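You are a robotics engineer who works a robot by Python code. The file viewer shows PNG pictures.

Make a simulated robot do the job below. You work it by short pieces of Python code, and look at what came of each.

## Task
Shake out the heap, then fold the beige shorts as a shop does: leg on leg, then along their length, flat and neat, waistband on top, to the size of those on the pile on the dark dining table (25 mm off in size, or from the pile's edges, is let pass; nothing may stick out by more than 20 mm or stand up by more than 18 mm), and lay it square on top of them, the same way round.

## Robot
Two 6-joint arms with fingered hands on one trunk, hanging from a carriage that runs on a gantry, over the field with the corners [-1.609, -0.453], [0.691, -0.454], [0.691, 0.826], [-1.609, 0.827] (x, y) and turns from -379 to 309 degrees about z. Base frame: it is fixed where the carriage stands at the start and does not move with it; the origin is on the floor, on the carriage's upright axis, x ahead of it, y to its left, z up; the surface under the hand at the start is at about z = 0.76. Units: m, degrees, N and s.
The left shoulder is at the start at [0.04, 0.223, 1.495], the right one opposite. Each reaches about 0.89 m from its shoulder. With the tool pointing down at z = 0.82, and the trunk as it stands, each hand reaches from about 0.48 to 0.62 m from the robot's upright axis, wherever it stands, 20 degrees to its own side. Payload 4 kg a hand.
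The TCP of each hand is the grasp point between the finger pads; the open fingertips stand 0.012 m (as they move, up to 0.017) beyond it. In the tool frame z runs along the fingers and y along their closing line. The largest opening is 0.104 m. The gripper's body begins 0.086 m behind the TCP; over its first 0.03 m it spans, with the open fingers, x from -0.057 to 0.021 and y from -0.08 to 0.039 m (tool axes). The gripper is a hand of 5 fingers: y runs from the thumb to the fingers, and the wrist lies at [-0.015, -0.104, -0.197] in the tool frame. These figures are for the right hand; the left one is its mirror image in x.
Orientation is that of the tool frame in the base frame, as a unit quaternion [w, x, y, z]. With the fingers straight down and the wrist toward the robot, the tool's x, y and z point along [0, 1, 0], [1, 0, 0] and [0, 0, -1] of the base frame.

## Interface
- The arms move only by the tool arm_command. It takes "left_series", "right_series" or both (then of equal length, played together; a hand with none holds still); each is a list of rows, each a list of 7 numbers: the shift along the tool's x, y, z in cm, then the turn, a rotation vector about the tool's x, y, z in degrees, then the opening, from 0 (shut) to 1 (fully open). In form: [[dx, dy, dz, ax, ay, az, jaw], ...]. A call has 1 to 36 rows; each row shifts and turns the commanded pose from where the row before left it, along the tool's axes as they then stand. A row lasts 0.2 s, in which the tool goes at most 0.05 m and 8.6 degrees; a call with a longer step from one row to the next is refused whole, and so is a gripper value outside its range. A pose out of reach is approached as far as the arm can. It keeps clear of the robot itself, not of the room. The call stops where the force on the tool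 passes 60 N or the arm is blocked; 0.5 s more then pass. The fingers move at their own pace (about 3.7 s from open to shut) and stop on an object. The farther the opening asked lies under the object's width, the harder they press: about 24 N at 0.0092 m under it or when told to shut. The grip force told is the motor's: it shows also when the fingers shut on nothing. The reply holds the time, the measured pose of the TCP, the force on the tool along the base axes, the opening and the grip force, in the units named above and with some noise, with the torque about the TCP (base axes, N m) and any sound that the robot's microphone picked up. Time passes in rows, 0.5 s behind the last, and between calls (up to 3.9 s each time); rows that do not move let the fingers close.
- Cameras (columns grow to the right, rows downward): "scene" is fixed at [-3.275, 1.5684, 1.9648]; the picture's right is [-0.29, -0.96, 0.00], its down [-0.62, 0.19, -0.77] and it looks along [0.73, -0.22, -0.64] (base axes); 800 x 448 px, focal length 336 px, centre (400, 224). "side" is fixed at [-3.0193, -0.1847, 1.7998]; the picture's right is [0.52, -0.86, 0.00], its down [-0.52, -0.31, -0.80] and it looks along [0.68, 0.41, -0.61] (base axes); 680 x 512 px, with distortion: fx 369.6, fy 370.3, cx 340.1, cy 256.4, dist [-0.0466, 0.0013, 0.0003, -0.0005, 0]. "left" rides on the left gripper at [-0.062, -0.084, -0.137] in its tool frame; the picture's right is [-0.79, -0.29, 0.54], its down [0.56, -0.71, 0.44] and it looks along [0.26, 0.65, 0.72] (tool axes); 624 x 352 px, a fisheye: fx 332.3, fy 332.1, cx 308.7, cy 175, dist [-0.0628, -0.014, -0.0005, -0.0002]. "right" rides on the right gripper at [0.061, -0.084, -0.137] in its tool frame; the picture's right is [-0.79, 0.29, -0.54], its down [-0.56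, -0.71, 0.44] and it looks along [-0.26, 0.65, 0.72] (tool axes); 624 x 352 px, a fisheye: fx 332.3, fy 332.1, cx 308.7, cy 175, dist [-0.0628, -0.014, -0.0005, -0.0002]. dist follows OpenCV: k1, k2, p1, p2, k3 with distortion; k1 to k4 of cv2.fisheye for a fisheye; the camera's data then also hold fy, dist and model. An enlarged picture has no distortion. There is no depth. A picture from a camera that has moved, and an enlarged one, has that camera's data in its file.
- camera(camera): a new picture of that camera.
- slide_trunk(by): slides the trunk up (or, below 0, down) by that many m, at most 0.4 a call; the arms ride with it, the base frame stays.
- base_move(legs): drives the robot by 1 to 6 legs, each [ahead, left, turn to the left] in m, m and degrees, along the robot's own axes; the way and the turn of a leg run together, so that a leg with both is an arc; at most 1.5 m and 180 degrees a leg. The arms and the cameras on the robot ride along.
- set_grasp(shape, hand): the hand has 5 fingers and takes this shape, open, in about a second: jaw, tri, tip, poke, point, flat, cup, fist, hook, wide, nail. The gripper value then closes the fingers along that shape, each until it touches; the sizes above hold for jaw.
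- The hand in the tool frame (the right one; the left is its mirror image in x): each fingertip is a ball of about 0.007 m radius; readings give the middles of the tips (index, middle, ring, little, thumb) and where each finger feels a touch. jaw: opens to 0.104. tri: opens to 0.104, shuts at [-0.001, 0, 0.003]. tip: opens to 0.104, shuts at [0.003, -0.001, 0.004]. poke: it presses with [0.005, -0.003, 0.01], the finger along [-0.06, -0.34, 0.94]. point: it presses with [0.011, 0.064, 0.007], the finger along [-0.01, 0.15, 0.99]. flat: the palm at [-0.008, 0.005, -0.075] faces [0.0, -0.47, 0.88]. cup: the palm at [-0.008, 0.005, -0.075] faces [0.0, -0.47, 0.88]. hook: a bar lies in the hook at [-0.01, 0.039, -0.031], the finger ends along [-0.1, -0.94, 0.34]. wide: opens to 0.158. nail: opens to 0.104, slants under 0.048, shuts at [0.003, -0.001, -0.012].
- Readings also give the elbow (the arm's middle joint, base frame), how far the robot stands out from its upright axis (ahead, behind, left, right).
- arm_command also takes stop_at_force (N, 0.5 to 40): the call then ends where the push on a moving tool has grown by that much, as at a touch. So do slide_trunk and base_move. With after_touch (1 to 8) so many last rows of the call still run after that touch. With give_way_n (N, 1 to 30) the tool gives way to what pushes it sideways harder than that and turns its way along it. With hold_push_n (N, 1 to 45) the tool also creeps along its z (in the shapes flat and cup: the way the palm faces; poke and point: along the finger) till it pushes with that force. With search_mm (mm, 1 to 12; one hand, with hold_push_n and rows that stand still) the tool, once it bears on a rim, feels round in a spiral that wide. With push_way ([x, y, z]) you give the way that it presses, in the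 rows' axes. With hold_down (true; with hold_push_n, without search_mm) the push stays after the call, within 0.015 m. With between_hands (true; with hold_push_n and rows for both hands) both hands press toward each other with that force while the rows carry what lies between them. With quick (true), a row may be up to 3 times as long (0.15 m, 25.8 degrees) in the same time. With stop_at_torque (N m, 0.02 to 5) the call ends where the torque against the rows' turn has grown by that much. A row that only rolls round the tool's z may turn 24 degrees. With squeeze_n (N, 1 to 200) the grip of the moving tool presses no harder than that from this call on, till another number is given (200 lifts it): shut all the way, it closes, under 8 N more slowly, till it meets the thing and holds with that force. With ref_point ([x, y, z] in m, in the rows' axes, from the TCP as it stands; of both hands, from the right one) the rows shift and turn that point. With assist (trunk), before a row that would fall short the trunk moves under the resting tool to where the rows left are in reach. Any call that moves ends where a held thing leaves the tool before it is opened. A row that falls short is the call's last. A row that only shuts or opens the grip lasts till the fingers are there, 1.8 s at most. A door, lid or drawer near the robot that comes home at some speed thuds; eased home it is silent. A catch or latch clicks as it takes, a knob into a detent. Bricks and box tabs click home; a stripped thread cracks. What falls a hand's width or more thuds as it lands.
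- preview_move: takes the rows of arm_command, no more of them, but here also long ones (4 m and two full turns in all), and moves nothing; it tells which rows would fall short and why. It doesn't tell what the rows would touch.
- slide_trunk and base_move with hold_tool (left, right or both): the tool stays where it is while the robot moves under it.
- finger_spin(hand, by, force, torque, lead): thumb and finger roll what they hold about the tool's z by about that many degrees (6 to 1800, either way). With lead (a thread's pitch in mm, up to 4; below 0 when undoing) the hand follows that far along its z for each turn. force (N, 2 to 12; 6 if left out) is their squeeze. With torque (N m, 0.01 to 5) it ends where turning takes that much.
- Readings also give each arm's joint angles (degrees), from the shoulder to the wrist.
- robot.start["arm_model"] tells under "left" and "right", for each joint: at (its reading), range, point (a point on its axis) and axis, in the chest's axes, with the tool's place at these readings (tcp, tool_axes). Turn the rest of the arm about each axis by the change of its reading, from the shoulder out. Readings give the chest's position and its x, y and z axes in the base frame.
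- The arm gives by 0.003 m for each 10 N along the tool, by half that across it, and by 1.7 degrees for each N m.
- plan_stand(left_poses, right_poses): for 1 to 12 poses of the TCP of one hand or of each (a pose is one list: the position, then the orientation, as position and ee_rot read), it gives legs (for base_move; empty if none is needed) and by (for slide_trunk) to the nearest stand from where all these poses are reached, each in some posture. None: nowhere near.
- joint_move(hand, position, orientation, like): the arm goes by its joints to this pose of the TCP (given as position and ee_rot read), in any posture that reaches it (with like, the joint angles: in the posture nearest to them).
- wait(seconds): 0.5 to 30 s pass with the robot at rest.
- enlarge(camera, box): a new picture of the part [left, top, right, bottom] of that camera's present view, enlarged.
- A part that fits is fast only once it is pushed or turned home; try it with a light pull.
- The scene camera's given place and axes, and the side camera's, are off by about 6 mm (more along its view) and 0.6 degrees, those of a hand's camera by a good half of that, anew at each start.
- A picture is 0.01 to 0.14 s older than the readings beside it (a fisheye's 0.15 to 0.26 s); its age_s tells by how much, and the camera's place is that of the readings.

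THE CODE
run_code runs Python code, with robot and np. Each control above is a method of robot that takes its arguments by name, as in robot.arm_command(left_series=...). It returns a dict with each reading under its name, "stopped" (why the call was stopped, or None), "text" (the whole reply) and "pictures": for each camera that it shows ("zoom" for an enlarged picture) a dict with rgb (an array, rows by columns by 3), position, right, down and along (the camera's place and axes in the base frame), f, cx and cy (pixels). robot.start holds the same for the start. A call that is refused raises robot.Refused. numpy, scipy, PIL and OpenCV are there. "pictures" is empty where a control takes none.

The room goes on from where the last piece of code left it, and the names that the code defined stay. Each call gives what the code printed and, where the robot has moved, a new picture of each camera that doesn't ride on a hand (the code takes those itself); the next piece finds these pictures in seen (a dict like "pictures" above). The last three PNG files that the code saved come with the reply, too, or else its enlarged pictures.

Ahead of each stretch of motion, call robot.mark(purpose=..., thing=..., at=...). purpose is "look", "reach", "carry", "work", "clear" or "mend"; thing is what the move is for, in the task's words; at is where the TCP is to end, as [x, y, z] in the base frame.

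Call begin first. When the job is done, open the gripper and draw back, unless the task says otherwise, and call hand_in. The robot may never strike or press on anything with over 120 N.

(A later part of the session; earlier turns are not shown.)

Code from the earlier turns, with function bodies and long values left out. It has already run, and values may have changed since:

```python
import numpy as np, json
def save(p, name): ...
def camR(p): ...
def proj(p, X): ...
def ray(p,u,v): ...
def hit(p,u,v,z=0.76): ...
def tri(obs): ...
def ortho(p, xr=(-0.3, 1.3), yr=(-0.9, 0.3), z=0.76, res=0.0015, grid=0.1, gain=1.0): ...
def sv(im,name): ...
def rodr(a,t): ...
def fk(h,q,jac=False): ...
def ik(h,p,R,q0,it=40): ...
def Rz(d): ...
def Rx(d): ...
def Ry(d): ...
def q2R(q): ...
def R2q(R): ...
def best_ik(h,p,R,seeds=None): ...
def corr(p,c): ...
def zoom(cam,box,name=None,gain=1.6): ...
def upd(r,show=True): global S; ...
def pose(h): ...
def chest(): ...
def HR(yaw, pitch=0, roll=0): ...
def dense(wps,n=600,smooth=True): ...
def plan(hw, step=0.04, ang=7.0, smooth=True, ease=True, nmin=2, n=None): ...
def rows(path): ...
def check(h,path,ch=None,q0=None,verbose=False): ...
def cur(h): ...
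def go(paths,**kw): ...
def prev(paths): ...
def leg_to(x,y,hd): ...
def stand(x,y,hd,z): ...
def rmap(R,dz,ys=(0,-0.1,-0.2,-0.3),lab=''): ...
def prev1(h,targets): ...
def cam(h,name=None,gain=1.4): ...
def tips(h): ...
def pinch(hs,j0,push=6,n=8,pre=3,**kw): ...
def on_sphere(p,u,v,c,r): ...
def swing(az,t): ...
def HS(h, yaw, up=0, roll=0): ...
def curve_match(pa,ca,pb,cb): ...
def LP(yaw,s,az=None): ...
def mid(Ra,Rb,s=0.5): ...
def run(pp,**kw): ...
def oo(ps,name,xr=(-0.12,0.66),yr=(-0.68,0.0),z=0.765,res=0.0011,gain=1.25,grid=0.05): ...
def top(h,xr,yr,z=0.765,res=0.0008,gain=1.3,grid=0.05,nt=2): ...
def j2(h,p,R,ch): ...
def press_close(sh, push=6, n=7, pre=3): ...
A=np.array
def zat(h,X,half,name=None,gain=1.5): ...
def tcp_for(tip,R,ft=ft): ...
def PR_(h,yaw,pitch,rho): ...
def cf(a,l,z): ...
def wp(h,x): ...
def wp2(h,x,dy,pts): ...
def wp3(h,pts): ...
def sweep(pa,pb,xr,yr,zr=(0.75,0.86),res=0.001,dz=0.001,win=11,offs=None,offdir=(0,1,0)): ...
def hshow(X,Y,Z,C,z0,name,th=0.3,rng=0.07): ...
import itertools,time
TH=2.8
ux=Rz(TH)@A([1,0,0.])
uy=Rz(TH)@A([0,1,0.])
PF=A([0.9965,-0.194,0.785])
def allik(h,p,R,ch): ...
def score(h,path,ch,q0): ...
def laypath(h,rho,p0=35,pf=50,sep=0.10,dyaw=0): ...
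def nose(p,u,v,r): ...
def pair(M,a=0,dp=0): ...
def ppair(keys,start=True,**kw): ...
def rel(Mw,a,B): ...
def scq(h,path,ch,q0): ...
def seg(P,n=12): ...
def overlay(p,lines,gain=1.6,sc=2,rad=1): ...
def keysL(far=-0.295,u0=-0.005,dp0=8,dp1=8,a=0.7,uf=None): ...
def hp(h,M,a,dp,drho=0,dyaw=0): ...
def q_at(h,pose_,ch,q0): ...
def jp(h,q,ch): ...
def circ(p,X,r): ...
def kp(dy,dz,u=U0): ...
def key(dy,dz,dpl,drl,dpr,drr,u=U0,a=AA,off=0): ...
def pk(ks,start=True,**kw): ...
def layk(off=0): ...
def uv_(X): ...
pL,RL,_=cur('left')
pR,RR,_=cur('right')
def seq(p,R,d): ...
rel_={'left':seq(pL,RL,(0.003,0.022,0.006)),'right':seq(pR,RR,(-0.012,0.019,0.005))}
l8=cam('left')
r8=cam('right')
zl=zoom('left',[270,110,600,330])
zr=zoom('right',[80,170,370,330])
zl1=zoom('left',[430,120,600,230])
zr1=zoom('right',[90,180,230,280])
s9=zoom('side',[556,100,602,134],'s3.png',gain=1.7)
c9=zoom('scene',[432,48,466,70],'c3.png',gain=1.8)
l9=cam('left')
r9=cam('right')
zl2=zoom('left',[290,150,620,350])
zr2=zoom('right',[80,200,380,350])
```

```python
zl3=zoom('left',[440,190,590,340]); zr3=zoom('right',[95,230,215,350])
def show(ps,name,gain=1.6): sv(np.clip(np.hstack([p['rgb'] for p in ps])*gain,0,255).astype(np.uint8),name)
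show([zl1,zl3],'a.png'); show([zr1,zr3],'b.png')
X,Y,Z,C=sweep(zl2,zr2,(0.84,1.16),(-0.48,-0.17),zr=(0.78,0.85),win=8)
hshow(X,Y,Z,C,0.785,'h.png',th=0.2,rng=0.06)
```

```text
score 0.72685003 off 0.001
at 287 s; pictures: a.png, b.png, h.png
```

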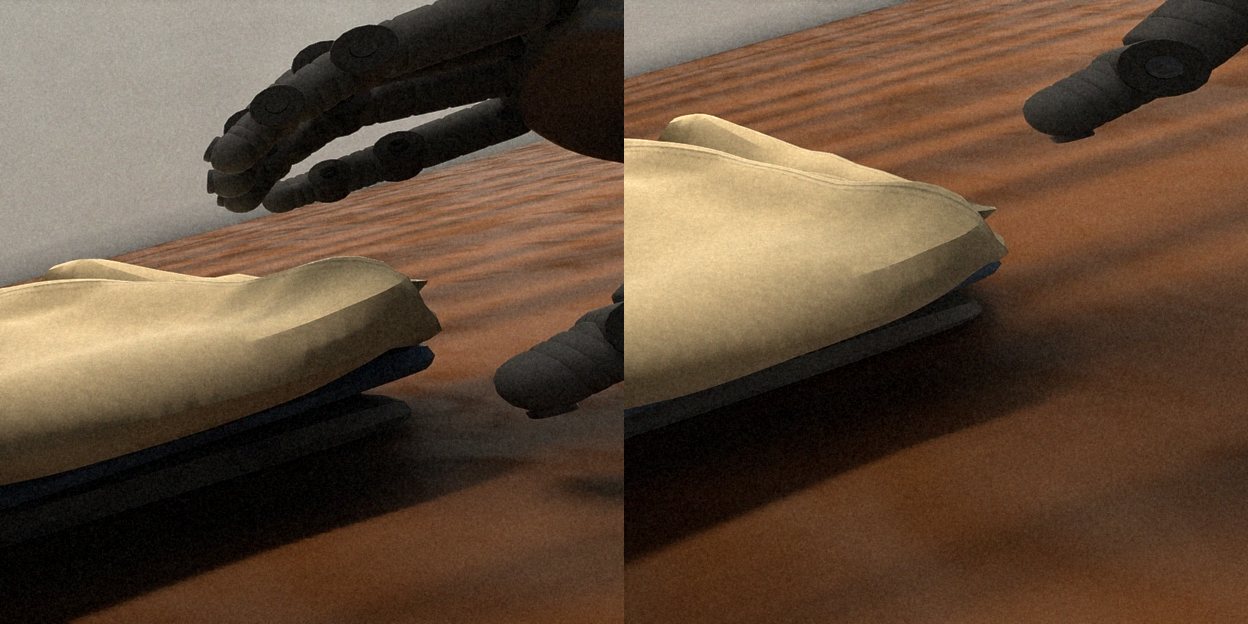

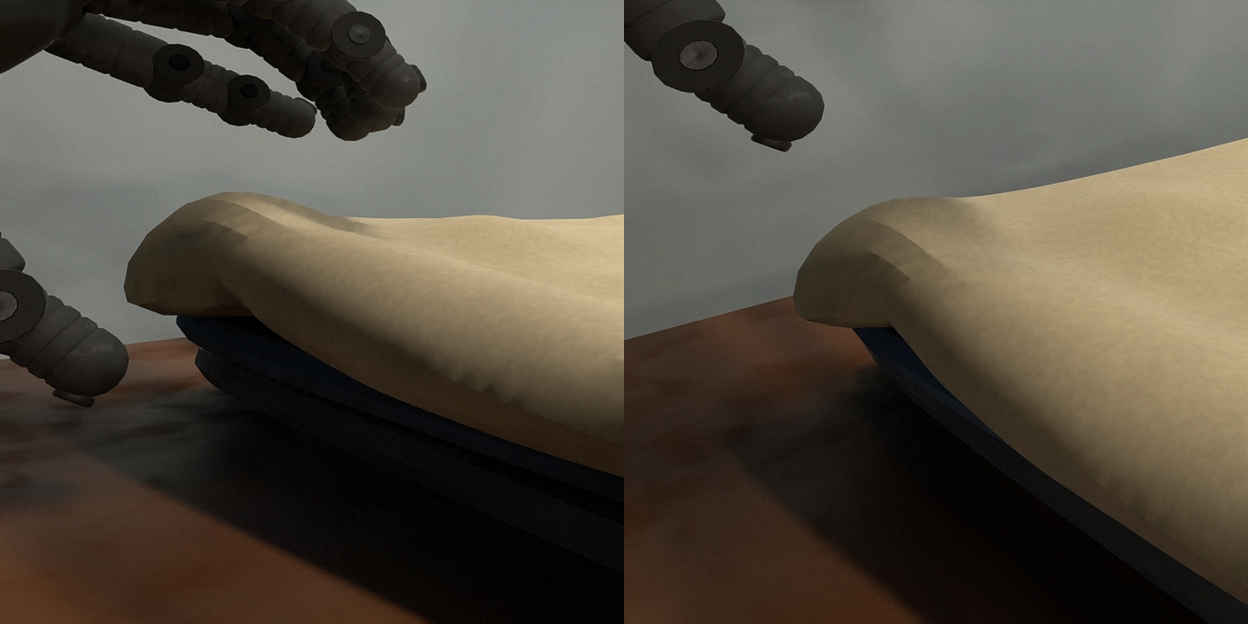

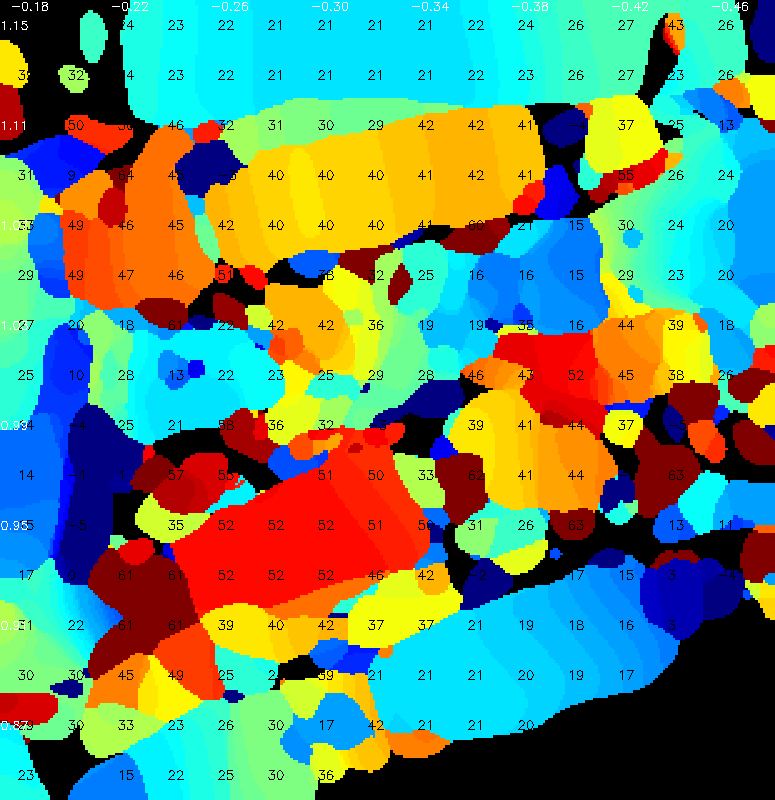

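```python
def T(name,*obs):
    X,e=tri(list(obs)); print(name,uv_(X),np.round(e,4)); return X
T('pointy -x',(zl1,427,281),(zl3,373,209))
T('fold -x low corner',(zl1,441,328),(zl3,384,251))
T('blue corner -x',(zl1,433,357),(zl3,376,266))
T('hem top',(zl1,85,259),(zl3,72,114))
T('hem inner end',(zl1,48,272),(zl3,37,134))
T('crease -x',(zl1,410,280),(zl3,358,218))
T('crease end',(zl1,255,338),(zl3,235,278))
T('nose +x',(zr1,125,290),(zr3,171,292))
T('+x ridge',(zr1,213,198),(zr3,252,207))
T('+x facet',(zr1,247,236),(zr3,287,280))
T('W- peak',(zl,112,204),(zl2,104,76))
T('W+ inner',(zr,447,195),(zr2,434,219))
T('W+ outer',(zr,423,197),(zr2,402,224))
print()
T('W- inner',(s9,597,315),(c9,565,212)); T('W- outer',(s9,579,303),(c9,545,203)); T('W+ inner',(s9,574,232),(c9,456,152)); T('W+ outer',(s9,536,226),(c9,432,153))
T('H lower',(s9,397,337),(c9,494,261)); T('H upper top',(s9,402,291),(c9,474,224)); T('H upper low',(s9,404,328),(c9,489,247))
T('fold -x top',(s9,115,262),(c9,290,250)); T('fold -x nose',(s9,88,295),(c9,273,272))
```

```text
pointy -x [-0.137  0.003  0.025] [0.0006 0.0006]
fold -x low corner [-0.133  0.008  0.011] [0.0005 0.0005]
blue corner -x [-0.14  -0.001 -0.002] [0.0005 0.0005]
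hem top [-0.129 -0.157  0.038] [0.0009 0.0009]
hem inner end [-0.088 -0.133  0.041] [0.0025 0.0025]
crease -x [-0.119  0.011  0.03 ] [0.0003 0.0003]
crease end [-0.057  0.017  0.029] [0.0003 0.0003]
nose +x [0.13  0.012 0.009] [0.0002 0.0002]
+x ridge [0.106 0.004 0.038] [0.0006 0.0006]
+x facet [0.06  0.017 0.034] [0.0002 0.0002]
W- peak [-0.043 -0.255  0.032] [0.0011 0.0011]
W+ inner [ 0.119 -0.249  0.03 ] [0.0006 0.0006]
W+ outer [ 0.123 -0.211  0.03 ] [0.0043 0.0043]

W- inner [-0.042 -0.276  0.021] [0.0004 0.0004]
W- outer [-0.027 -0.265  0.024] [0.0013 0.0013]
W+ inner [ 0.135 -0.266  0.026] [0.0002 0.0002]
W+ outer [ 0.133 -0.243  0.027] [0.0003 0.0003]
H lower [-0.144 -0.163  0.019] [0.0003 0.0003]
H upper top [-0.112 -0.159  0.039] [0.0003 0.0003]
H upper low [-0.127 -0.167  0.023] [0.0024 0.0024]
fold -x top [-0.127  0.005  0.038] [0.0003 0.0003]
fold -x nose [-0.116  0.013  0.017] [0.0031 0.0031]
at 287 s; pictures: none, as the robot has not moved
```

```python
sA=zoom('side',[556,106,578,128]); sB=zoom('side',[584,108,604,128])
def grid(p,us,vs,dz,col): 
    P=[]
    for v in vs: P+= [PF+u*ux+v*uy+A([0,0,dz]) for u in us]
    return (P,col)
us=np.arange(-0.14,0.141,0.02)
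ia=overlay(sA,[grid(sA,us,[0.0],-0.003,(0,255,255)),grid(sA,us,[0.01,0.02],0.02,(255,0,0))],sc=1,rad=2,gain=2.0)
us2=np.arange(-0.04,0.141,0.02)
ib=overlay(sB,[grid(sB,us2,[-0.268],0.0,(0,255,255)),grid(sB,us2,[-0.27,-0.28],0.022,(255,0,0))],sc=1,rad=2,gain=1.6)
sv(np.hstack([ia,ib]),'a.png')
sv(np.hstack([overlay(zl2,[grid(zl2,us,[0.0],-0.003,(0,255,255)),grid(zl2,us,[0.01,0.02],0.015,(255,0,0))],sc=1,rad=1,gain=2.0),overlay(zr2,[grid(zr2,us,[0.0],-0.003,(0,255,255)),grid(zr2,us,[0.01,0.02],0.015,(255,0,0))],sc=1,rad=1,gain=2.0)]),'b.png')
```

```text
at 287 s; pictures: a.png, b.png
```

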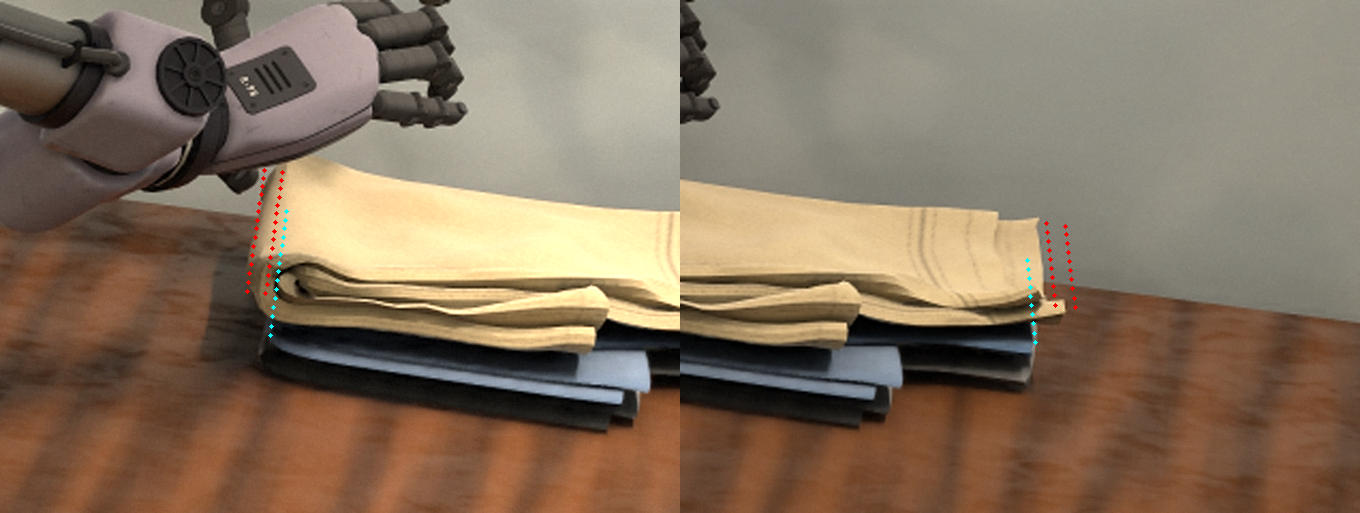

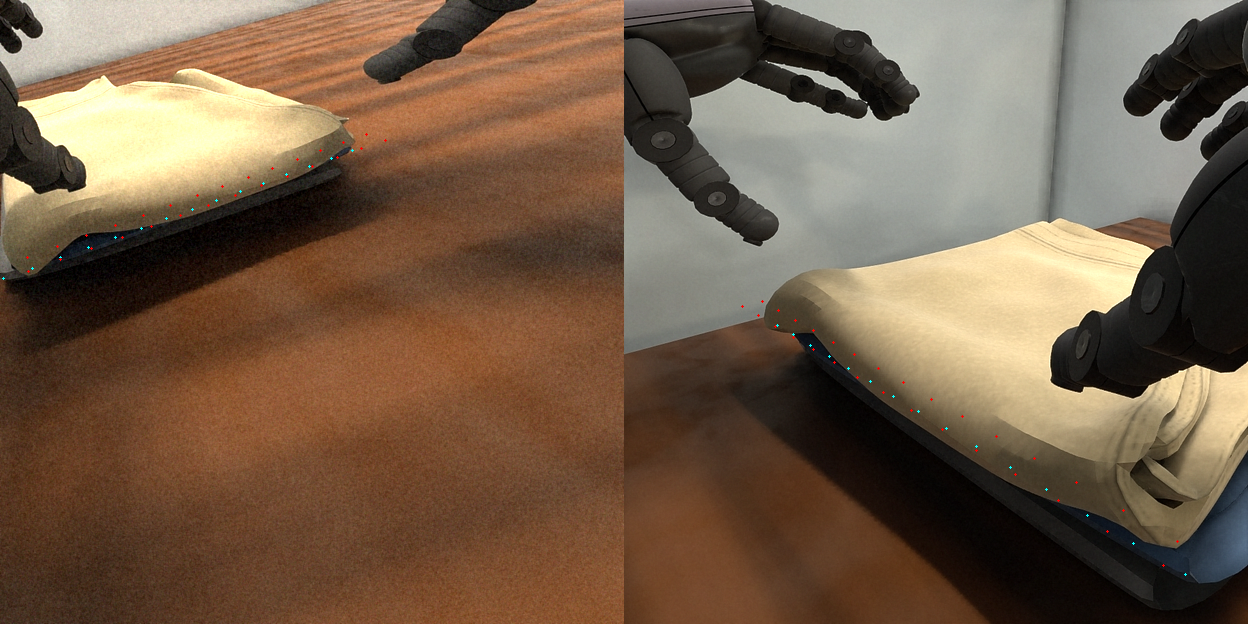

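```python
def W(u,v,dz): return PF+u*ux+v*uy+A([0,0,dz])
YW=-90+TH
def Zkeys(rho=0,p0=-35,dy=0):
    return [(W(0.04,-0.275,0.02),PR_('left',YW+dy,p0,rho),0),(W(0.04,-0.21,0.14),PR_('left',YW+dy,p0*0.7,rho),0),(W(0.04,-0.07,0.24),PR_('left',YW+dy,-5,rho),0),(W(0.04,0.07,0.21),PR_('left',YW+dy,20,rho),0)]
def sc2(h,path,ch):
    best=(-99,None)
    sg=1 if h=='right' else -1
    for s in ([20,10,0,80,10*sg,-45,10*sg],[20,10,0,80,-60*sg,-50,50*sg],[20,10,0,80,60*sg,-50,-50*sg]):
        r=scq(h,path,ch,s)
        if r[0]>best[0]: best=r
    return best
res=[]
for by,hd,cz in itertools.product((0.05,0.0,-0.05,-0.10,-0.16),(-60,-50,-40,-30),(1.33,1.39,1.45)):
    ch=stand(0.675,by,hd,cz)
    sl,Q=sc2('left',Zkeys(),ch)
    sr,QR=sc2('right',[(W(-0.075,-0.13,0.035),PR_('right',hd+20,10,30),0)],ch)
    res.append((round(float(min(sl,sr)),1),round(float(sl),1),round(float(sr),1),by,hd,cz,None if Q is None else Q[:,[0,1,3,4,5,6]].round().astype(int).tolist()))
res.sort(key=lambda r:-r[0])
for r in res[:10]: print(r)
```

```text
(-99.0, -99.0, -99.0, 0.05, -60, 1.33, None)
(-99.0, -99.0, -11.0, 0.05, -60, 1.39, None)
(-99.0, -99.0, -7.1, 0.05, -60, 1.45, None)
(-99.0, -99.0, -2.7, 0.05, -50, 1.33, None)
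(-99.0, -99.0, -0.1, 0.05, -50, 1.39, None)
(-99.0, -99.0, 2.2, 0.05, -50, 1.45, None)
(-99.0, -99.0, 11.5, 0.05, -40, 1.33, None)
(-99.0, -99.0, 11.8, 0.05, -40, 1.39, None)
(-99.0, -99.0, 12.2, 0.05, -40, 1.45, None)
(-99.0, -99.0, 27.0, 0.05, -30, 1.33, None)
at 287 s; pictures: none, as the robot has not moved
```

```python
for by,hd,cz in ((0.0,-60,1.39),(-0.1,-60,1.39),(-0.1,-45,1.39),(-0.2,-45,1.39),(-0.2,-30,1.39)):
    ch=stand(0.675,by,hd,cz); print(by,hd,cz)
    for rho in (0,25):
        print('  rho',rho,[allik('left',p,R,ch)[:1] for p,R,_ in Zkeys(rho,-25)])
```

```text
0.0 -60 1.39
  rho 0 [[], [[23, -18, 82, -10, -87, -24]], [[4, -15, 130, 0, -106, -30]], [[-50, 81, 143, 162, 30, -104]]]
  rho 25 [[], [[27, -6, 78, 21, -93, -10]], [[4, 12, 127, 45, -100, 5]], [[-56, 71, 135, 57, -1, 6]]]
-0.1 -60 1.39
  rho 0 [[[22, -14, 62, -9, -73, -21]], [[9, -16, 103, -7, -95, -29]], [], []]
  rho 25 [[[28, -4, 54, 21, -79, -16]], [[12, 0, 100, 28, -100, -7]], [[-19, 46, 140, 61, -70, 17]], []]
-0.1 -45 1.39
  rho 0 [[], [], [[1, 15, 126, -145, 98, 155]], [[-55, 50, 143, 34, -22, -9]]]
  rho 25 [[], [[22, -17, 83, 13, -100, -22]], [[4, 2, 129, 44, -113, -8]], [[-43, 82, 130, 135, -17, -63]]]
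-0.2 -45 1.39
  rho 0 [[], [], [[-14, 48, 134, -126, 75, 170]], []]
  rho 25 [[[23, -13, 61, 13, -85, -25]], [[10, -10, 103, 21, -108, -22]], [[-14, 39, 139, 68, -84, 3]], []]
-0.2 -30 1.39
  rho 0 [[], [], [[0, 13, 127, -140, 102, 142]], [[-61, 78, 137, 34, -1, -1]]]
  rho 25 [[], [[18, -9, 80, -159, 102, 141]], [[7, 17, 109, -121, 105, 152]], [[-30, 68, 125, 118, -46, -54]]]
at 287 s; pictures: none, as the robot has not moved
```

```python
def Zkeys(rho=0,p0=-15,p1=25,dy=0,h='left',yw=YW):
    K=[(-0.275,0.02,0),(-0.24,0.09,0.15),(-0.19,0.15,0.35),(-0.12,0.2,0.6),(-0.04,0.225,0.8),(0.03,0.225,0.9),(0.085,0.205,1),(0.06,0.17,1)]
    return [(W(0.04,v,z),PR_(h,yw+dy,p0+(p1-p0)*f,rho),0) for v,z,f in K]
t0=time.time(); res=[]
for by,hd,cz,rho,p1 in itertools.product((0.04,-0.03,-0.10,-0.17),(-85,-72,-60),(1.40,1.47,1.54),(0,20),(15,35)):
    ch=stand(0.675,by,hd,cz)
    sl,Q=scq('left',Zkeys(rho,-20,p1),ch,[25,-5,0,60,0,-70,-15])
    res.append((round(float(sl),1),by,hd,cz,rho,p1,None if Q is None else Q[[0,2,4,6]][:,[0,1,3,4,5,6]].round().astype(int).tolist()))
res.sort(key=lambda r:-r[0])
for r in res[:14]: print(r)
print(time.time()-t0)
```

```text
(-7.0, -0.1, -60, 1.47, 0, 35, [[24, -11, 43, -4, -52, -22], [-6, -8, 106, 10, -69, -31], [-45, 24, 133, 39, -26, -26], [-64, 31, 110, -6, 29, 18]])
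(-8.0, -0.03, -60, 1.4, 0, 35, [[34, -15, 40, -7, -59, -18], [6, -15, 105, 2, -79, -30], [-31, 13, 141, 31, -50, -21], [-65, 39, 133, 25, 7, -7]])
(-99.0, 0.04, -85, 1.4, 0, 15, None)
(-99.0, 0.04, -85, 1.4, 0, 35, None)
(-99.0, 0.04, -85, 1.4, 20, 15, None)
(-99.0, 0.04, -85, 1.4, 20, 35, None)
(-99.0, 0.04, -85, 1.47, 0, 15, None)
(-99.0, 0.04, -85, 1.47, 0, 35, None)
(-99.0, 0.04, -85, 1.47, 20, 15, None)
(-99.0, 0.04, -85, 1.47, 20, 35, None)
(-99.0, 0.04, -85, 1.54, 0, 15, None)
(-99.0, 0.04, -85, 1.54, 0, 35, None)
(-99.0, 0.04, -85, 1.54, 20, 15, None)
(-99.0, 0.04, -85, 1.54, 20, 35, None)
2.645811080932617
at 287 s; pictures: none, as the robot has not moved
```

```python
for by,hd,cz,rho,p1 in ((0.0,-75,1.40,0,15),(0.0,-75,1.40,0,0),(-0.03,-68,1.42,10,10),(0.03,-70,1.37,10,10)):
    ch=stand(0.675,by,hd,cz); print(by,hd,cz,rho,p1)
    q=[25,-5,0,60,0,-70,-15]
    for p,R,_ in Zkeys(rho,-20,p1):
        c,Rc=ch; q,e,mg=ik('left',Rc.T@(p-c),Rc.T@R,A(q,float),it=80); print('   ',uv_(p),q.round()[[0,1,3,4,5,6]],round(e,3))
```

```text
0.0 -75 1.4 0 15
    [ 0.04  -0.275  0.02 ] [ 26.  -2.  55.   1. -65. -12.] 0.0
    [ 0.04 -0.24  0.09] [ 15.  -2.  85.   3. -78. -12.] 0.0
    [ 0.04 -0.19  0.15] [  4.   1. 109.   7. -84. -11.] 0.0
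    [ 0.04 -0.12  0.2 ] [-12.   9. 131.  14. -81.  -5.] 0.0
    [ 0.04  -0.04   0.225] [-36.  28. 144.  14. -59.  13.] 0.002
    [0.04  0.03  0.225] [-66.  55. 140. -28. -31.  67.] 0.007
    [0.04  0.085 0.205] [-64.  69. 135. -83. -39. 124.] 0.271
    [0.04 0.06 0.17] [-66.  53. 123. -69. -18. 107.] 0.02
0.0 -75 1.4 0 0
    [ 0.04  -0.275  0.02 ] [ 26.  -2.  55.   1. -65. -12.] 0.0
    [ 0.04 -0.24  0.09] [ 16.  -2.  83.   2. -80. -12.] 0.0
    [ 0.04 -0.19  0.15] [  7.   0. 106.   5. -90. -11.] 0.0
    [ 0.04 -0.12  0.2 ] [ -5.   6. 128.  11. -94.  -6.] 0.0
    [ 0.04  -0.04   0.225] [-24.  22. 144.  19. -84.   7.] 0.001
    [0.04  0.03  0.225] [-61.  63. 144.  -2. -49.  54.] 0.029
    [0.04  0.085 0.205] [-66.  62. 142. -26. -36.  69.] 0.036
    [0.04 0.06 0.17] [-66.  83. 134. -41. -40. 103.] 0.13
-0.03 -68 1.42 10 10
    [ 0.04  -0.275  0.02 ] [ 30.  -4.  46.  10. -62. -16.] 0.0
    [ 0.04 -0.24  0.09] [ 17.  -3.  79.  12. -78. -15.] 0.0
    [ 0.04 -0.19  0.15] [  6.  -0. 104.  16. -86. -13.] 0.0
    [ 0.04 -0.12  0.2 ] [ -8.  10. 126.  26. -84.  -6.] 0.0
    [ 0.04  -0.04   0.225] [-31.  32. 140.  33. -62.   8.] 0.0
    [0.04  0.03  0.225] [-64.  66. 136. -11. -21.  64.] 0.0
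    [0.04  0.085 0.205] [-66.  56. 129. -28.  -9.  69.] 0.03
    [0.04 0.06 0.17] [-60.  61. 116. -81.  -1. 131.] 0.0
0.03 -70 1.37 10 10
    [ 0.04  -0.275  0.02 ] [ 39.  -4.  40.  10. -65. -13.] 0.0
    [ 0.04 -0.24  0.09] [ 26.  -4.  75.  10. -82. -11.] 0.0
    [ 0.04 -0.19  0.15] [ 16.  -1. 101.  14. -92. -10.] 0.0
    [ 0.04 -0.12  0.2 ] [  3.   6. 124.  23. -94.  -4.] 0.0
    [ 0.04  -0.04   0.225] [-16.  27. 142.  33. -78.  10.] 0.0
    [0.04  0.03  0.225] [-52.  67. 144.   8. -35.  54.] 0.005
    [0.04  0.085 0.205] [-66.  64. 139. -21. -21.  71.] 0.029
    [0.04 0.06 0.17] [-66.  91. 125. -63. -27. 135.] 0.043
at 287 s; pictures: none, as the robot has not moved
```

```python
t0=time.time(); res=[]
for bx_,by,hd,cz,rho in itertools.product((0.48,0.57,0.66),(-0.1,-0.18,-0.26,-0.34),(-55,-40,-25,-10),(1.36,1.43),(-15,5)):
    ch=stand(bx_,by,hd,cz); zk=Zkeys(rho,-20,15); zk=[zk[i] for i in (0,2,4,6,7)]
    sl,Q=scq('left',zk,ch,[25,-5,0,60,-10,-70,-45])
    res.append((round(float(sl),1),bx_,by,hd,cz,rho,None if Q is None else Q[[0,1,2,3]][:,[0,1,3,4,5,6]].round().astype(int).tolist()))
res.sort(key=lambda r:-r[0])
for r in res[:14]: print(r)
print(time.time()-t0)
```

```text
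(7.6, 0.48, -0.34, -25, 1.36, 5, [[40, -11, 39, 8, -74, -55], [26, 1, 89, 29, -103, -51], [10, 45, 108, 84, -83, -42], [-8, 71, 94, 121, -65, -72]])
(1.5, 0.48, -0.34, -25, 1.43, -15, [[31, -14, 39, -5, -51, -62], [14, -5, 93, 15, -81, -67], [-5, 40, 114, 65, -63, -54], [-23, 71, 101, 122, -36, -91]])
(-1.6, 0.57, -0.34, -25, 1.43, 5, [[25, -16, 50, 3, -70, -55], [10, -6, 99, 22, -98, -54], [-10, 46, 119, 79, -70, -43], [-31, 78, 103, 134, -45, -87]])
(-3.4, 0.48, -0.26, -25, 1.36, -15, [[38, -21, 37, -12, -56, -54], [22, -16, 91, 4, -88, -65], [7, 24, 121, 52, -83, -46], [-20, 71, 118, 97, -33, -59]])
(-7.1, 0.57, -0.26, -25, 1.36, 5, [[32, -23, 49, -4, -75, -48], [19, -18, 98, 10, -105, -53], [3, 29, 127, 67, -90, -30], [-28, 87, 119, 128, -34, -68]])
(-99.0, 0.48, -0.1, -55, 1.36, -15, None)
(-99.0, 0.48, -0.1, -55, 1.36, 5, None)
(-99.0, 0.48, -0.1, -55, 1.43, -15, None)
(-99.0, 0.48, -0.1, -55, 1.43, 5, None)
(-99.0, 0.48, -0.1, -40, 1.36, -15, None)
(-99.0, 0.48, -0.1, -40, 1.36, 5, None)
(-99.0, 0.48, -0.1, -40, 1.43, -15, None)
(-99.0, 0.48, -0.1, -40, 1.43, 5, None)
(-99.0, 0.48, -0.1, -25, 1.36, -15, None)
3.135183334350586
at 287 s; pictures: none, as the robot has not moved
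```

```python
def ZR(rho=35,p0=45,p1=25,yw=90+TH,dyaw1=0):
    K=[(-0.27,0.022,0),(-0.19,0.15,0.35),(-0.04,0.225,0.8),(0.10,0.195,1),(0.08,0.16,1)]
    return [(W(0.04,v,z),PR_('right',yw+dyaw1*f,p0+(p1-p0)*f,rho),0) for v,z,f in K]
t0=time.time(); res=[]
for bx_,by,hd,cz in itertools.product((0.45,0.55,0.65),(-0.14,-0.22,-0.30),(-10,5,20),(1.33,1.40)):
    ch=stand(bx_,by,hd,cz)
    sr,Q=scq('right',ZR(),ch,[10,30,0,70,90,-70,-30])
    if Q is None: continue
    el=min(jp('right',q,ch)[2:,1].min() for q in Q)
    res.append((round(float(sr),1),round(float(el),2),bx_,by,hd,cz,Q[[0,1,2,3]][:,[0,1,3,4,5,6]].round().astype(int).tolist()))
res.sort(key=lambda r:-r[0])
for r in res[:24]: print(r)
print(time.time()-t0)
```

```text
0.9531395435333252
at 287 s; pictures: none, as the robot has not moved
```

```python
print(ZR()[0][1].round(2))
for bx_,by,hd,cz in ((0.55,-0.22,5,1.36),(0.62,-0.30,20,1.36),(0.66,-0.25,10,1.33),(0.62,-0.40,35,1.36)):
    ch=stand(bx_,by,hd,cz); print(bx_,by,hd,cz)
    for p,R,_ in ZR(): print('   ',uv_(p),allik('right',p,R,ch))
```

```text
[[-0.8  -0.03 -0.6 ]
 [-0.45  0.71  0.55]
 [ 0.41  0.71 -0.58]]
0.55 -0.22 5 1.36
    [ 0.04  -0.27   0.022] []
    [ 0.04 -0.19  0.15] []
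    [ 0.04  -0.04   0.225] [[43, 2, 36, -112, 113, 101]]
    [0.04  0.1   0.195] [[47, -16, 43, 59, -105, -61], [53, -10, 11, -121, 95, 94]]
    [0.04 0.08 0.16] [[52, -14, 28, 59, -100, -71]]
0.62 -0.3 20 1.36
    [ 0.04  -0.27   0.022] []
    [ 0.04 -0.19  0.15] [[11, 27, 80, 109, -105, -62], [14, 23, 55, -83, 110, 94]]
    [ 0.04  -0.04   0.225] [[17, 7, 99, 87, -106, -36], [19, 9, 73, -98, 104, 120]]
    [0.04  0.1   0.195] [[25, -15, 81, 60, -104, -44], [27, -7, 58, -117, 96, 117]]
    [0.04 0.08 0.16] [[24, -12, 78, 61, -103, -48], [26, -5, 54, -116, 95, 111]]
0.66 -0.25 10 1.33
    [ 0.04  -0.27   0.022] []
    [ 0.04 -0.19  0.15] [[13, 24, 86, 108, -113, -56]]
    [ 0.04  -0.04   0.225] [[19, 3, 80, -101, 113, 125]]
    [0.04  0.1   0.195] [[22, -14, 70, -123, 107, 120]]
    [0.04 0.08 0.16] [[19, -21, 88, 55, -115, -47], [21, -11, 66, -122, 105, 115]]
0.62 -0.4 35 1.36
    [ 0.04  -0.27   0.022] [[15, 29, 37, 109, -108, -100]]
    [ 0.04 -0.19  0.15] [[-2, 36, 92, 117, -84, -62], [1, 28, 68, -70, 93, 98]]
    [ 0.04  -0.04   0.225] [[12, 13, 104, 87, -91, -32], [14, 14, 79, -93, 90, 125]]
    [0.04  0.1   0.195] [[25, -8, 82, 62, -92, -38], [27, -2, 58, -111, 85, 121]]
    [0.04 0.08 0.16] [[23, -6, 80, 65, -91, -43], [25, 0, 55, -109, 84, 116]]
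at 287 s; pictures: none, as the robot has not moved
```

```python
def ZL(rho=5,p0=-25,p1=15,dy=0,dy1=0):
    K=[(-0.27,0.02,0),(-0.19,0.15,0.35),(-0.12,0.2,0.6),(-0.04,0.225,0.8),(0.10,0.195,1),(0.085,0.155,1)]
    return [(W(0.04,v,z),PR_('left',YW+dy+dy1*f,p0+(p1-p0)*f,rho),0) for v,z,f in K]
t0=time.time(); res=[]
for bx_,by,hd,cz,rho in itertools.product((0.44,0.50,0.56),(-0.18,-0.24,-0.30),(-50,-42,-34),(1.35,1.40),(0,12)):
    ch=stand(bx_,by,hd,cz)
    sl,Q=scq('left',ZL(rho),ch,[35,-10,0,45,5,-70,-45])
    if Q is None: continue
    res.append((round(float(sl),1),bx_,by,hd,cz,rho,Q[[0,1,3,4]][:,[0,1,3,4,5,6]].round().astype(int).tolist()))
res.sort(key=lambda r:-r[0])
for r in res[:14]: print(r)
print(time.time()-t0)
```

```text
(2.4, 0.56, -0.24, -34, 1.4, 12, [[42, -13, 27, 6, -68, -40], [19, -6, 93, 21, -101, -41], [-6, 43, 122, 76, -74, -27], [-42, 92, 105, 160, -35, -96]])
2.925377130508423
at 287 s; pictures: none, as the robot has not moved
```

```python
rng=np.random.default_rng(0)
lo=A([0.40,-0.42,-70,1.27,-8,15,-15]); hi=A([0.675,0.0,-10,1.48,8,45,15])
def ev(x):
    ch=stand(*x[:4]); return scq('left',ZL(x[4],-25,x[5],0,x[6]),ch,[35,-10,0,45,5,-70,-45])
pop=[(2.4,A([0.56,-0.24,-34,1.4,8,15,0.])),(0,A([0.5,-0.34,-25,1.36,5,15,0.]))]
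t0=time.time()
while time.time()-t0<25:
    b=pop[rng.integers(min(len(pop),6))][1]; x=np.clip(b+(hi-lo)*rng.normal(size=7)*0.08,lo,hi)
    pop.append((ev(x)[0],x)); pop.sort(key=lambda r:-r[0]); pop=pop[:20]
for s,x in pop[:4]: print(round(s,1),x.round(3),ev(x)[1][:,[0,1,3,4,5,6]].round().astype(int).tolist())
```

```text
17.9 [  0.476  -0.418 -36.346   1.415   3.837  15.    -15.   ] [[24, 5, 58, 17, -77, -54], [7, 28, 98, 51, -90, -48], [-7, 57, 105, 86, -70, -51], [-29, 87, 95, 137, -50, -87], [-24, 76, 63, 142, -80, -113], [-14, 67, 60, 128, -83, -110]]
17.6 [  0.473  -0.42  -36.561   1.406   6.597  15.547 -11.235] [[25, 6, 57, 19, -80, -53], [8, 30, 97, 55, -91, -45], [-6, 59, 104, 89, -70, -49], [-31, 90, 93, 143, -51, -87], [-25, 77, 62, 144, -81, -110], [-14, 68, 59, 131, -84, -107]]
17.6 [  0.45   -0.42  -32.964   1.376   0.571  16.282 -11.606] [[28, 3, 59, 13, -80, -57], [15, 25, 97, 48, -95, -50], [3, 52, 104, 82, -78, -50], [-16, 81, 97, 125, -57, -76], [-16, 77, 64, 140, -80, -107], [-8, 68, 62, 128, -83, -105]]
17.2 [  0.456  -0.42  -36.065   1.398   3.24   15.044 -14.147] [[27, 6, 56, 17, -79, -55], [11, 29, 96, 52, -92, -48], [-3, 57, 102, 87, -73, -52], [-23, 85, 93, 133, -55, -83], [-19, 76, 61, 139, -83, -110], [-9, 67, 57, 126, -86, -108]]
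at 287 s; pictures: none, as the robot has not moved
```

```python
RLd=PR_('left',-90,20,25); RRd=PR_('right',-62,24,35)
DL=W(0.055,-0.115,0.047); DR=W(-0.05,-0.112,0.049)
pL,RL,_=cur('left'); pR,RR,_=cur('right')
app=plan({'left':[cur('left'),(W(0.065,-0.07,0.105),mid(RL,RLd,0.7),0.4),(DL,RLd,0.25)],'right':[cur('right'),(W(-0.07,-0.07,0.107),mid(RR,RRd,0.7),0.4),(DR,RRd,0.25)]},step=0.014,ang=3.5)
print(len(app['left']))
print(robot.preview_move(**{h+'_series':rows(p) for h,p in app.items()})['text'])
for h in app: print(check(h,app[h],verbose=True))
```

```text
15
right hand would fall short: row 2, 3, 4, 5, 6, 7, 8, 9 (row 2: the arm would meet the robot's body; short by 0.006 m and 1.0 degrees; another posture of the arm reaches the last pose; with assist the robot looks for a place from which the rows are in reach)
left fingertips at the last pose, as now bent (base frame): [[1.046, -0.352, 0.85], [1.064, -0.354, 0.842], [1.084, -0.357, 0.837], [1.11, -0.353, 0.839], [1.056, -0.26, 0.813]]
right fingertips at the last pose, as now bent (base frame): [[0.982, -0.342, 0.856], [0.97, -0.355, 0.846], [0.955, -0.366, 0.837], [0.93, -0.377, 0.835], [0.933, -0.269, 0.812]]
[ 1.082 -0.181  0.901] [  8.  14.   0.  76. 102. -55. -72.] 0.0
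[ 1.081 -0.185  0.901] [  9.  14.   0.  76. 101. -55. -70.] 0.0001
[ 1.079 -0.194  0.901] [ 10.  12.   0.  77.  96. -55. -67.] 0.0
[ 1.077 -0.206  0.9  ] [ 11.  11.   0.  77.  91. -55. -64.] 0.0
[ 1.074 -0.218  0.899] [ 12.   9.   0.  77.  85. -55. -60.] 0.0
[ 1.071 -0.23   0.897] [ 14.   7.   0.  76.  80. -56. -57.] 0.0
[ 1.069 -0.242  0.895] [ 16.   5.   0.  74.  74. -56. -54.] 0.0
[ 1.066 -0.254  0.892] [ 18.   3.   0.  72.  69. -57. -51.] 0.0
[ 1.064 -0.266  0.888] [ 21.   1.   0.  69.  65. -57. -50.] 0.0
[ 1.062 -0.277  0.879] [ 23.  -0.   0.  65.  63. -57. -50.] 0.0
[ 1.06  -0.286  0.869] [ 26.  -1.   0.  60.  62. -56. -52.] 0.0
[ 1.059 -0.293  0.857] [ 29.  -1.   0.  54.  62. -54. -54.] 0.0
[ 1.058 -0.3    0.845] [ 32.  -2.   0.  47.  63. -52. -57.] 0.0001
[ 1.057 -0.304  0.836] [ 35.  -2.   0.  40.  64. -51. -60.] 0.0001
[ 1.057 -0.306  0.832] [ 37.  -2.   0.  36.  65. -50. -62.] 0.0001
{'margin': np.float64(20.9), 'err': np.float64(0.0001), 'dq': np.float64(7.1), 'q': array([ 36.8,  -2.1,   0. ,  36.3,  65.1, -50. , -62. ]), 'elmin': array([0.97 , 0.071, 1.063]), 'elmax': array([0.998, 0.252, 1.132])}
[ 0.886 -0.189  0.903] [ -21.  -10.    0.   95.  129.  -27. -112.] 0.0
[ 0.888 -0.193  0.903] [ -20.  -11.    0.   96.  125.  -25. -108.] 0.0
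[ 0.893 -0.202  0.903] [-19. -12.   0.  97. 115. -23. -99.] 0.0001
[ 0.9   -0.214  0.902] [-18. -14.   0.  99. 100. -22. -85.] 0.0001
[ 0.907 -0.226  0.901] [-16. -16.   0.  99.  85. -21. -72.] 0.0
[ 0.914 -0.238  0.899] [-13. -17.   0.  99.  71. -22. -60.] 0.0
[ 0.92  -0.25   0.897] [-11. -18.   0.  97.  60. -23. -49.] 0.0
[ 0.927 -0.261  0.894] [ -8. -19.   0.  95.  50. -24. -40.] 0.0
[ 0.933 -0.273  0.89 ] [ -5. -19.   0.  93.  44. -25. -33.] 0.0
[ 0.938 -0.282  0.881] [ -3. -18.   0.  89.  42. -25. -31.] 0.0
[ 0.942 -0.29   0.871] [ -0. -17.   0.  86.  41. -25. -29.] 0.0
[ 0.946 -0.297  0.859] [  2. -16.   0.  82.  41. -25. -29.] 0.0
[ 0.949 -0.303  0.847] [  4. -15.   0.  78.  42. -24. -29.] 0.0
[ 0.951 -0.307  0.838] [  6. -15.   0.  75.  43. -23. -29.] 0.0
[ 0.952 -0.308  0.834] [  6. -14.   0.  74.  43. -23. -29.] 0.0001
{'margin': np.float64(4.0), 'err': np.float64(0.0001), 'dq': np.float64(15.4), 'q': array([  6.3, -14.3,   0. ,  74.1,  43.3, -23.2, -29.2]), 'elmin': array([0.51 , 0.022, 1.06 ]), 'elmax': array([0.615, 0.144, 1.063])}
at 287 s; pictures: scene, side
```

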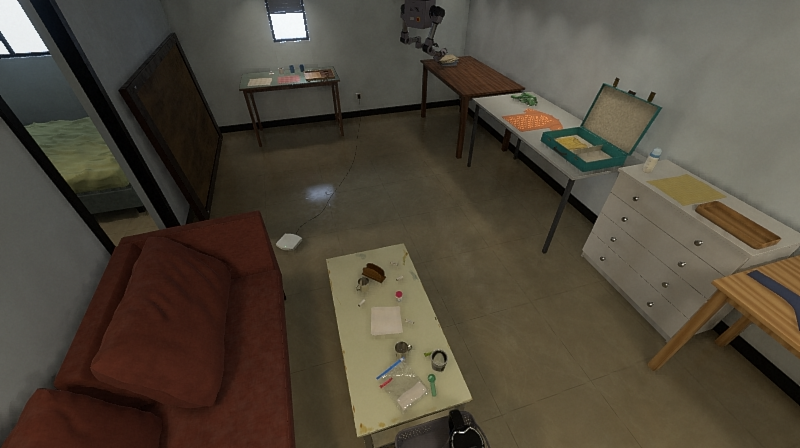

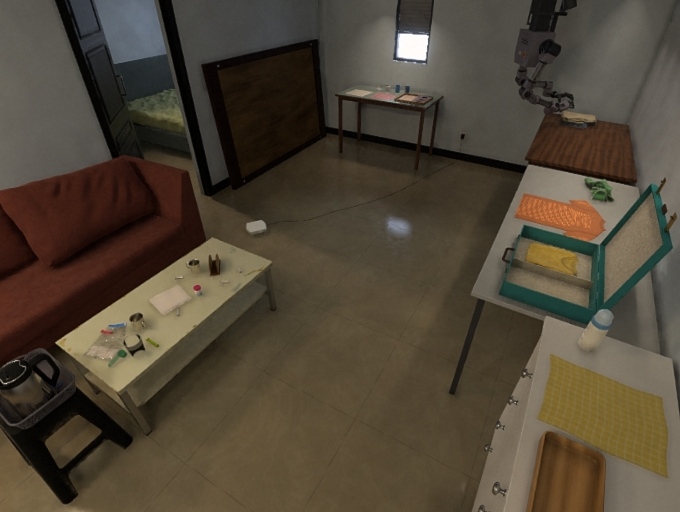

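```python
PALM=A([0.008,0.005,-0.075])
def flatpose(u,v,dz,yaw=TH,p=28):
    R=HR(yaw,p); return (W(u,v,dz)-R@PALM,R,1.0)
def ev2(x):
    ch=stand(*x[:4])
    s1,Q=scq('left',ZL(x[4],-25,x[5],0,x[6]),ch,[35,-10,0,45,5,-70,-45])
    s2,Q2=scq('left',[(W(0.0,-0.115,0.03),HR(-15),1),(W(0.0,-0.145,0.03),HR(-15),1)],ch,[10,10,0,70,0,-60,0])
    s3,Q3=scq('left',[flatpose(0.02,-0.02,0.03),flatpose(-0.12,-0.02,0.03)],ch,[10,10,0,70,-30,-30,30])
    return s1,s2,s3,Q,Q2,Q3
for x in ([0.476,-0.40,-36,1.40,4,15,-12],[0.47,-0.37,-32,1.39,4,15,-12],[0.47,-0.34,-32,1.38,4,18,-12],[0.49,-0.34,-32,1.39,4,18,-12],[0.47,-0.37,-26,1.38,4,15,-12]):
    o=ev2(x); print(x,np.round(o[:3],1))
    for Q in o[3:]: print('     ',None if Q is None else Q[:,[0,1,3,4,5,6]].round().astype(int).tolist())
```

```text
[0.476, -0.4, -36, 1.4, 4, 15, -12] [ 9.5 19.2 17.6]
      [[25, 3, 58, 15, -79, -53], [10, 25, 99, 49, -93, -45], [-4, 54, 107, 83, -73, -46], [-30, 91, 99, 140, -46, -84], [-33, 83, 69, 153, -72, -114], [-20, 72, 67, 136, -75, -107]]
      [[-18, 14, 99, -6, -47, 32], [-15, 9, 97, -9, -49, 30]]
      [[-16, 20, 57, -103, -28, 146], [-33, 12, 70, -109, -36, 146]]
[0.47, -0.37, -32, 1.39, 4, 15, -12] [11.9 11.5 16.8]
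      [[34, -3, 46, 10, -76, -54], [19, 14, 93, 38, -99, -50], [10, 37, 104, 70, -90, -47], [-3, 63, 102, 102, -70, -59], [-15, 75, 76, 133, -75, -97], [-8, 65, 74, 121, -78, -95]]
      [[-11, 6, 97, -8, -51, 23], [-8, 1, 95, -12, -52, 22]]
      [[-11, 16, 58, -102, -26, 137], [-29, 8, 72, -109, -33, 138]]
[0.47, -0.34, -32, 1.38, 4, 18, -12] [ 9.4  7.3 14.5]
      [[38, -5, 41, 8, -74, -52], [22, 10, 91, 35, -100, -50], [13, 33, 104, 67, -92, -45], [0, 59, 103, 100, -73, -56], [-14, 74, 79, 134, -74, -95], [-7, 64, 76, 123, -77, -92]]
      [[-8, 1, 97, -11, -54, 21], [-5, -3, 94, -15, -54, 21]]
      [[-10, 12, 61, -98, -27, 128], [-28, 5, 75, -107, -33, 132]]
[0.49, -0.34, -32, 1.39, 4, 18, -12] [10.2  5.6 13.6]
      [[34, -6, 46, 6, -75, -51], [18, 9, 95, 34, -100, -50], [9, 33, 107, 67, -91, -44], [-5, 61, 107, 101, -68, -56], [-21, 77, 82, 140, -69, -99], [-13, 66, 80, 126, -73, -94]]
      [[-11, 0, 97, -13, -52, 22], [-8, -4, 95, -17, -52, 21]]
      [[-12, 12, 60, -102, -28, 132], [-29, 4, 73, -112, -34, 136]]
[0.47, -0.37, -26, 1.38, 4, 15, -12] [ 6.4  5.5 12.7]
      [[41, -8, 35, 6, -72, -56], [25, 5, 87, 31, -103, -56], [19, 24, 99, 61, -101, -51], [11, 47, 100, 89, -88, -56], [3, 62, 77, 114, -87, -86], [6, 55, 74, 107, -89, -88]]
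      [[-5, 0, 95, -8, -54, 14], [-3, -4, 93, -13, -53, 13]]
      [[-7, 13, 58, -105, -22, 132], [-26, 7, 74, -112, -28, 135]]
at 287 s; pictures: none, as the robot has not moved
```

```python
robot.mark(purpose='reach',thing='the beige shorts on the pile, to shorten the fold to the pile size',at=[1.0,-0.31,0.82])
lg=leg_to(0.48,-0.355,-32); print(lg)
r=upd(robot.base_move(legs=[lg]))
print([l for l in r['text'].split('\n') if any(k in l for k in ('stop','cut','touch','sound','stands'))])
s9=zoom('side',[545,85,625,145],'s3.png',gain=1.7); c9=zoom('scene',[425,35,495,85],'c3.png',gain=1.8)
l9=cam('left'); r9=cam('right')
sv(np.clip(np.hstack([l9['rgb'],r9['rgb']])*1.6,0,255).astype(np.uint8),'lr.png')
```

```text
[0.24529223793113808, -0.5232278413457705, 25.4]
t 294.3 stopped stopped in leg 1: the robot was blocked (the scanner: something stands in the base's way); the commanded pose is now the measured one base [0.4888, -0.2963, -34.7] chest [0.489, -0.298, 1.3894]
  left [1.0083, -0.4783, 0.9018] F [1.0, -0.5, -0.1] w 0.0825 g 0.0 q [8.2, 14.4, 0.0, 76.4, 102.3, -55.1, -71.4] el [0.762, -0.111, 1.064]
  right [0.8304, -0.5618, 0.9036] F [-0.2, -1.2, 1.0] w 0.0826 g 0.1 q [-20.8, -10.3, 0.0, 94.9, 129.2, -26.7, -112.0] el [0.354, -0.401, 1.062]
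['stands out: [0.6, 0.11, 0.39, 0.29]', 'stops so far: 2', "stopped in leg 1: the robot was blocked (the scanner: something stands in the base's way); the commanded pose is now the measured one"]
at 294 s; pictures: scene, side, s3.png, c3.png, lr.png
```

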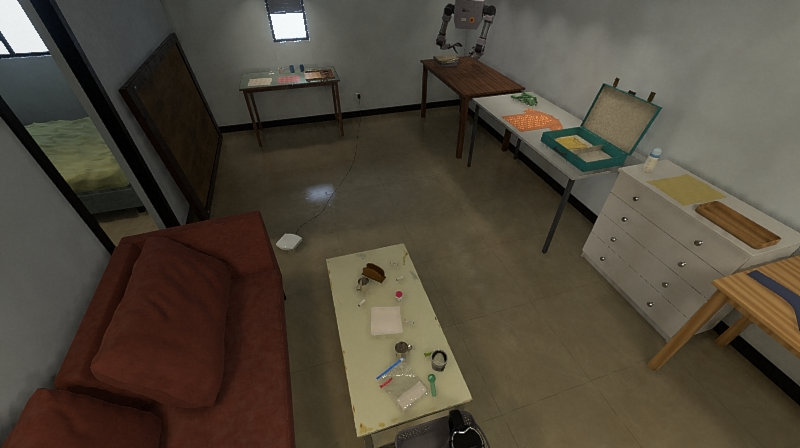

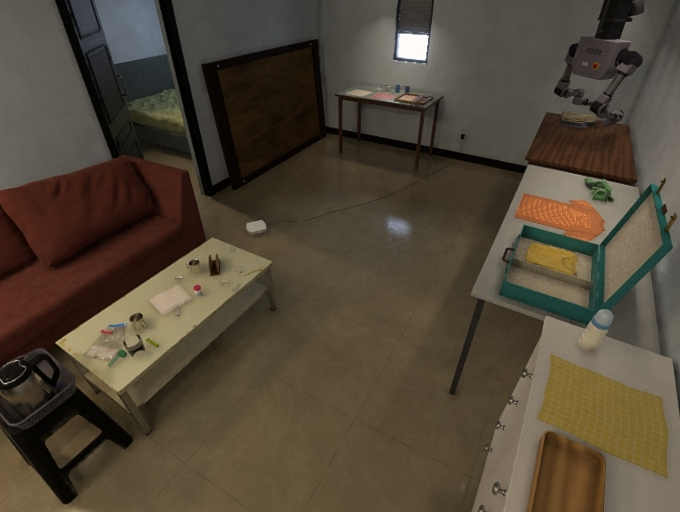

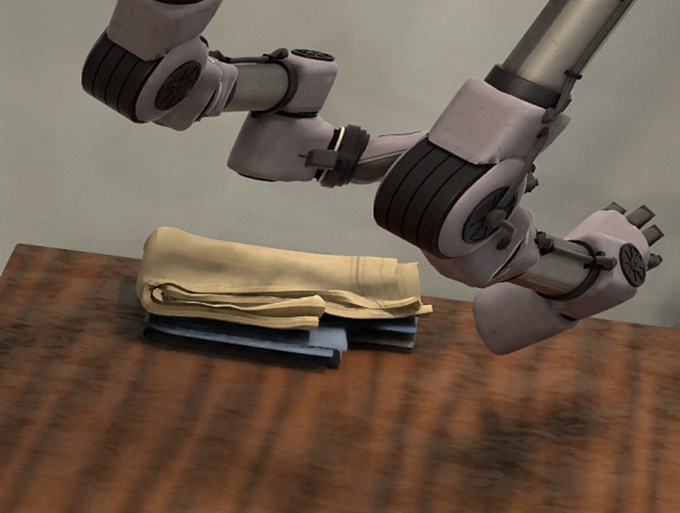

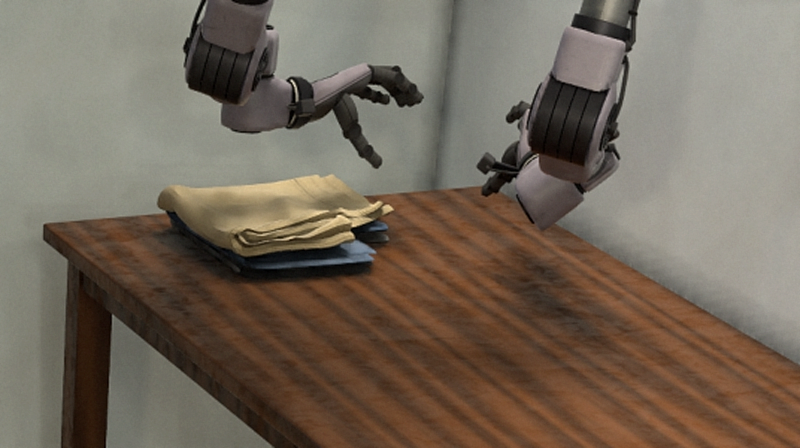

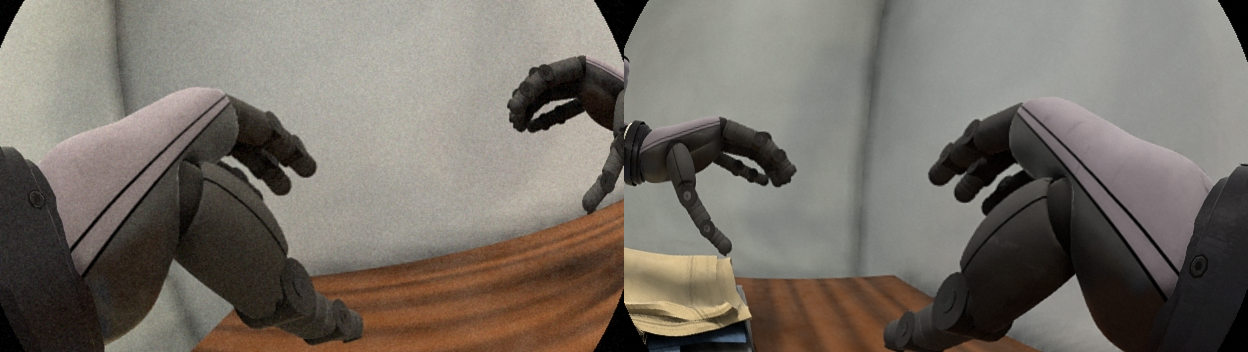

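```python
for x in ([0.489,-0.298,-34.7,1.389,0,18,-12],[0.489,-0.298,-34.7,1.389,-8,18,-12],[0.489,-0.298,-34.7,1.36,0,18,-12],[0.489,-0.298,-34.7,1.34,0,18,-12],[0.52,-0.298,-36,1.389,0,18,-12]):
    o=ev2(x); print(x,np.round(o[:3],1))
    for Q in o[3:]: print('     ',None if Q is None else Q[:,[0,1,3,4,5,6]].round().astype(int).tolist())
zr4=zoom('right',[0,235,140,352]); zr5=zoom('right',[60,245,135,345])
show([zr4,zr5],'z.png',1.7)
```

```text
[0.489, -0.298, -34.7, 1.389, 0, 18, -12] [4.7 2.9 9.5]
      [[35, -8, 44, 3, -71, -49], [18, 6, 96, 28, -97, -50], [8, 29, 111, 60, -89, -43], [-9, 62, 113, 95, -59, -51], [-35, 88, 88, 159, -54, -111], [-22, 71, 88, 134, -59, -98]]
      [[-9, -4, 95, -18, -52, 25], [-6, -7, 92, -22, -52, 25]]
      [[-11, 8, 60, -99, -31, 128], [-27, 0, 72, -111, -36, 133]]
[0.489, -0.298, -34.7, 1.389, -8, 18, -12] [-99.    2.9   9.5]
      None
      [[-9, -4, 95, -18, -52, 25], [-6, -7, 92, -22, -52, 25]]
      [[-11, 8, 60, -99, -31, 128], [-27, 0, 72, -111, -36, 133]]
[0.489, -0.298, -34.7, 1.36, 0, 18, -12] [-99.    2.1   8.6]
      None
      [[-9, -4, 101, -17, -57, 23], [-6, -8, 98, -21, -57, 22]]
      [[-14, 8, 69, -90, -31, 117], [-30, -1, 80, -106, -35, 125]]
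[0.489, -0.298, -34.7, 1.34, 0, 18, -12] [-99.    1.6   7.8]
      None
      [[-9, -4, 105, -17, -61, 21], [-6, -8, 102, -21, -61, 21]]
      [[-15, 8, 74, -84, -31, 109], [-32, -2, 85, -102, -34, 120]]
[0.52, -0.298, -36, 1.389, 0, 18, -12] [-99.    0.6   7.8]
      None
      [[-14, -6, 100, -21, -51, 26], [-11, -9, 96, -25, -51, 26]]
      [[-16, 7, 65, -99, -33, 128], [-31, -2, 74, -114, -38, 136]]
at 294 s; pictures: z.png
```

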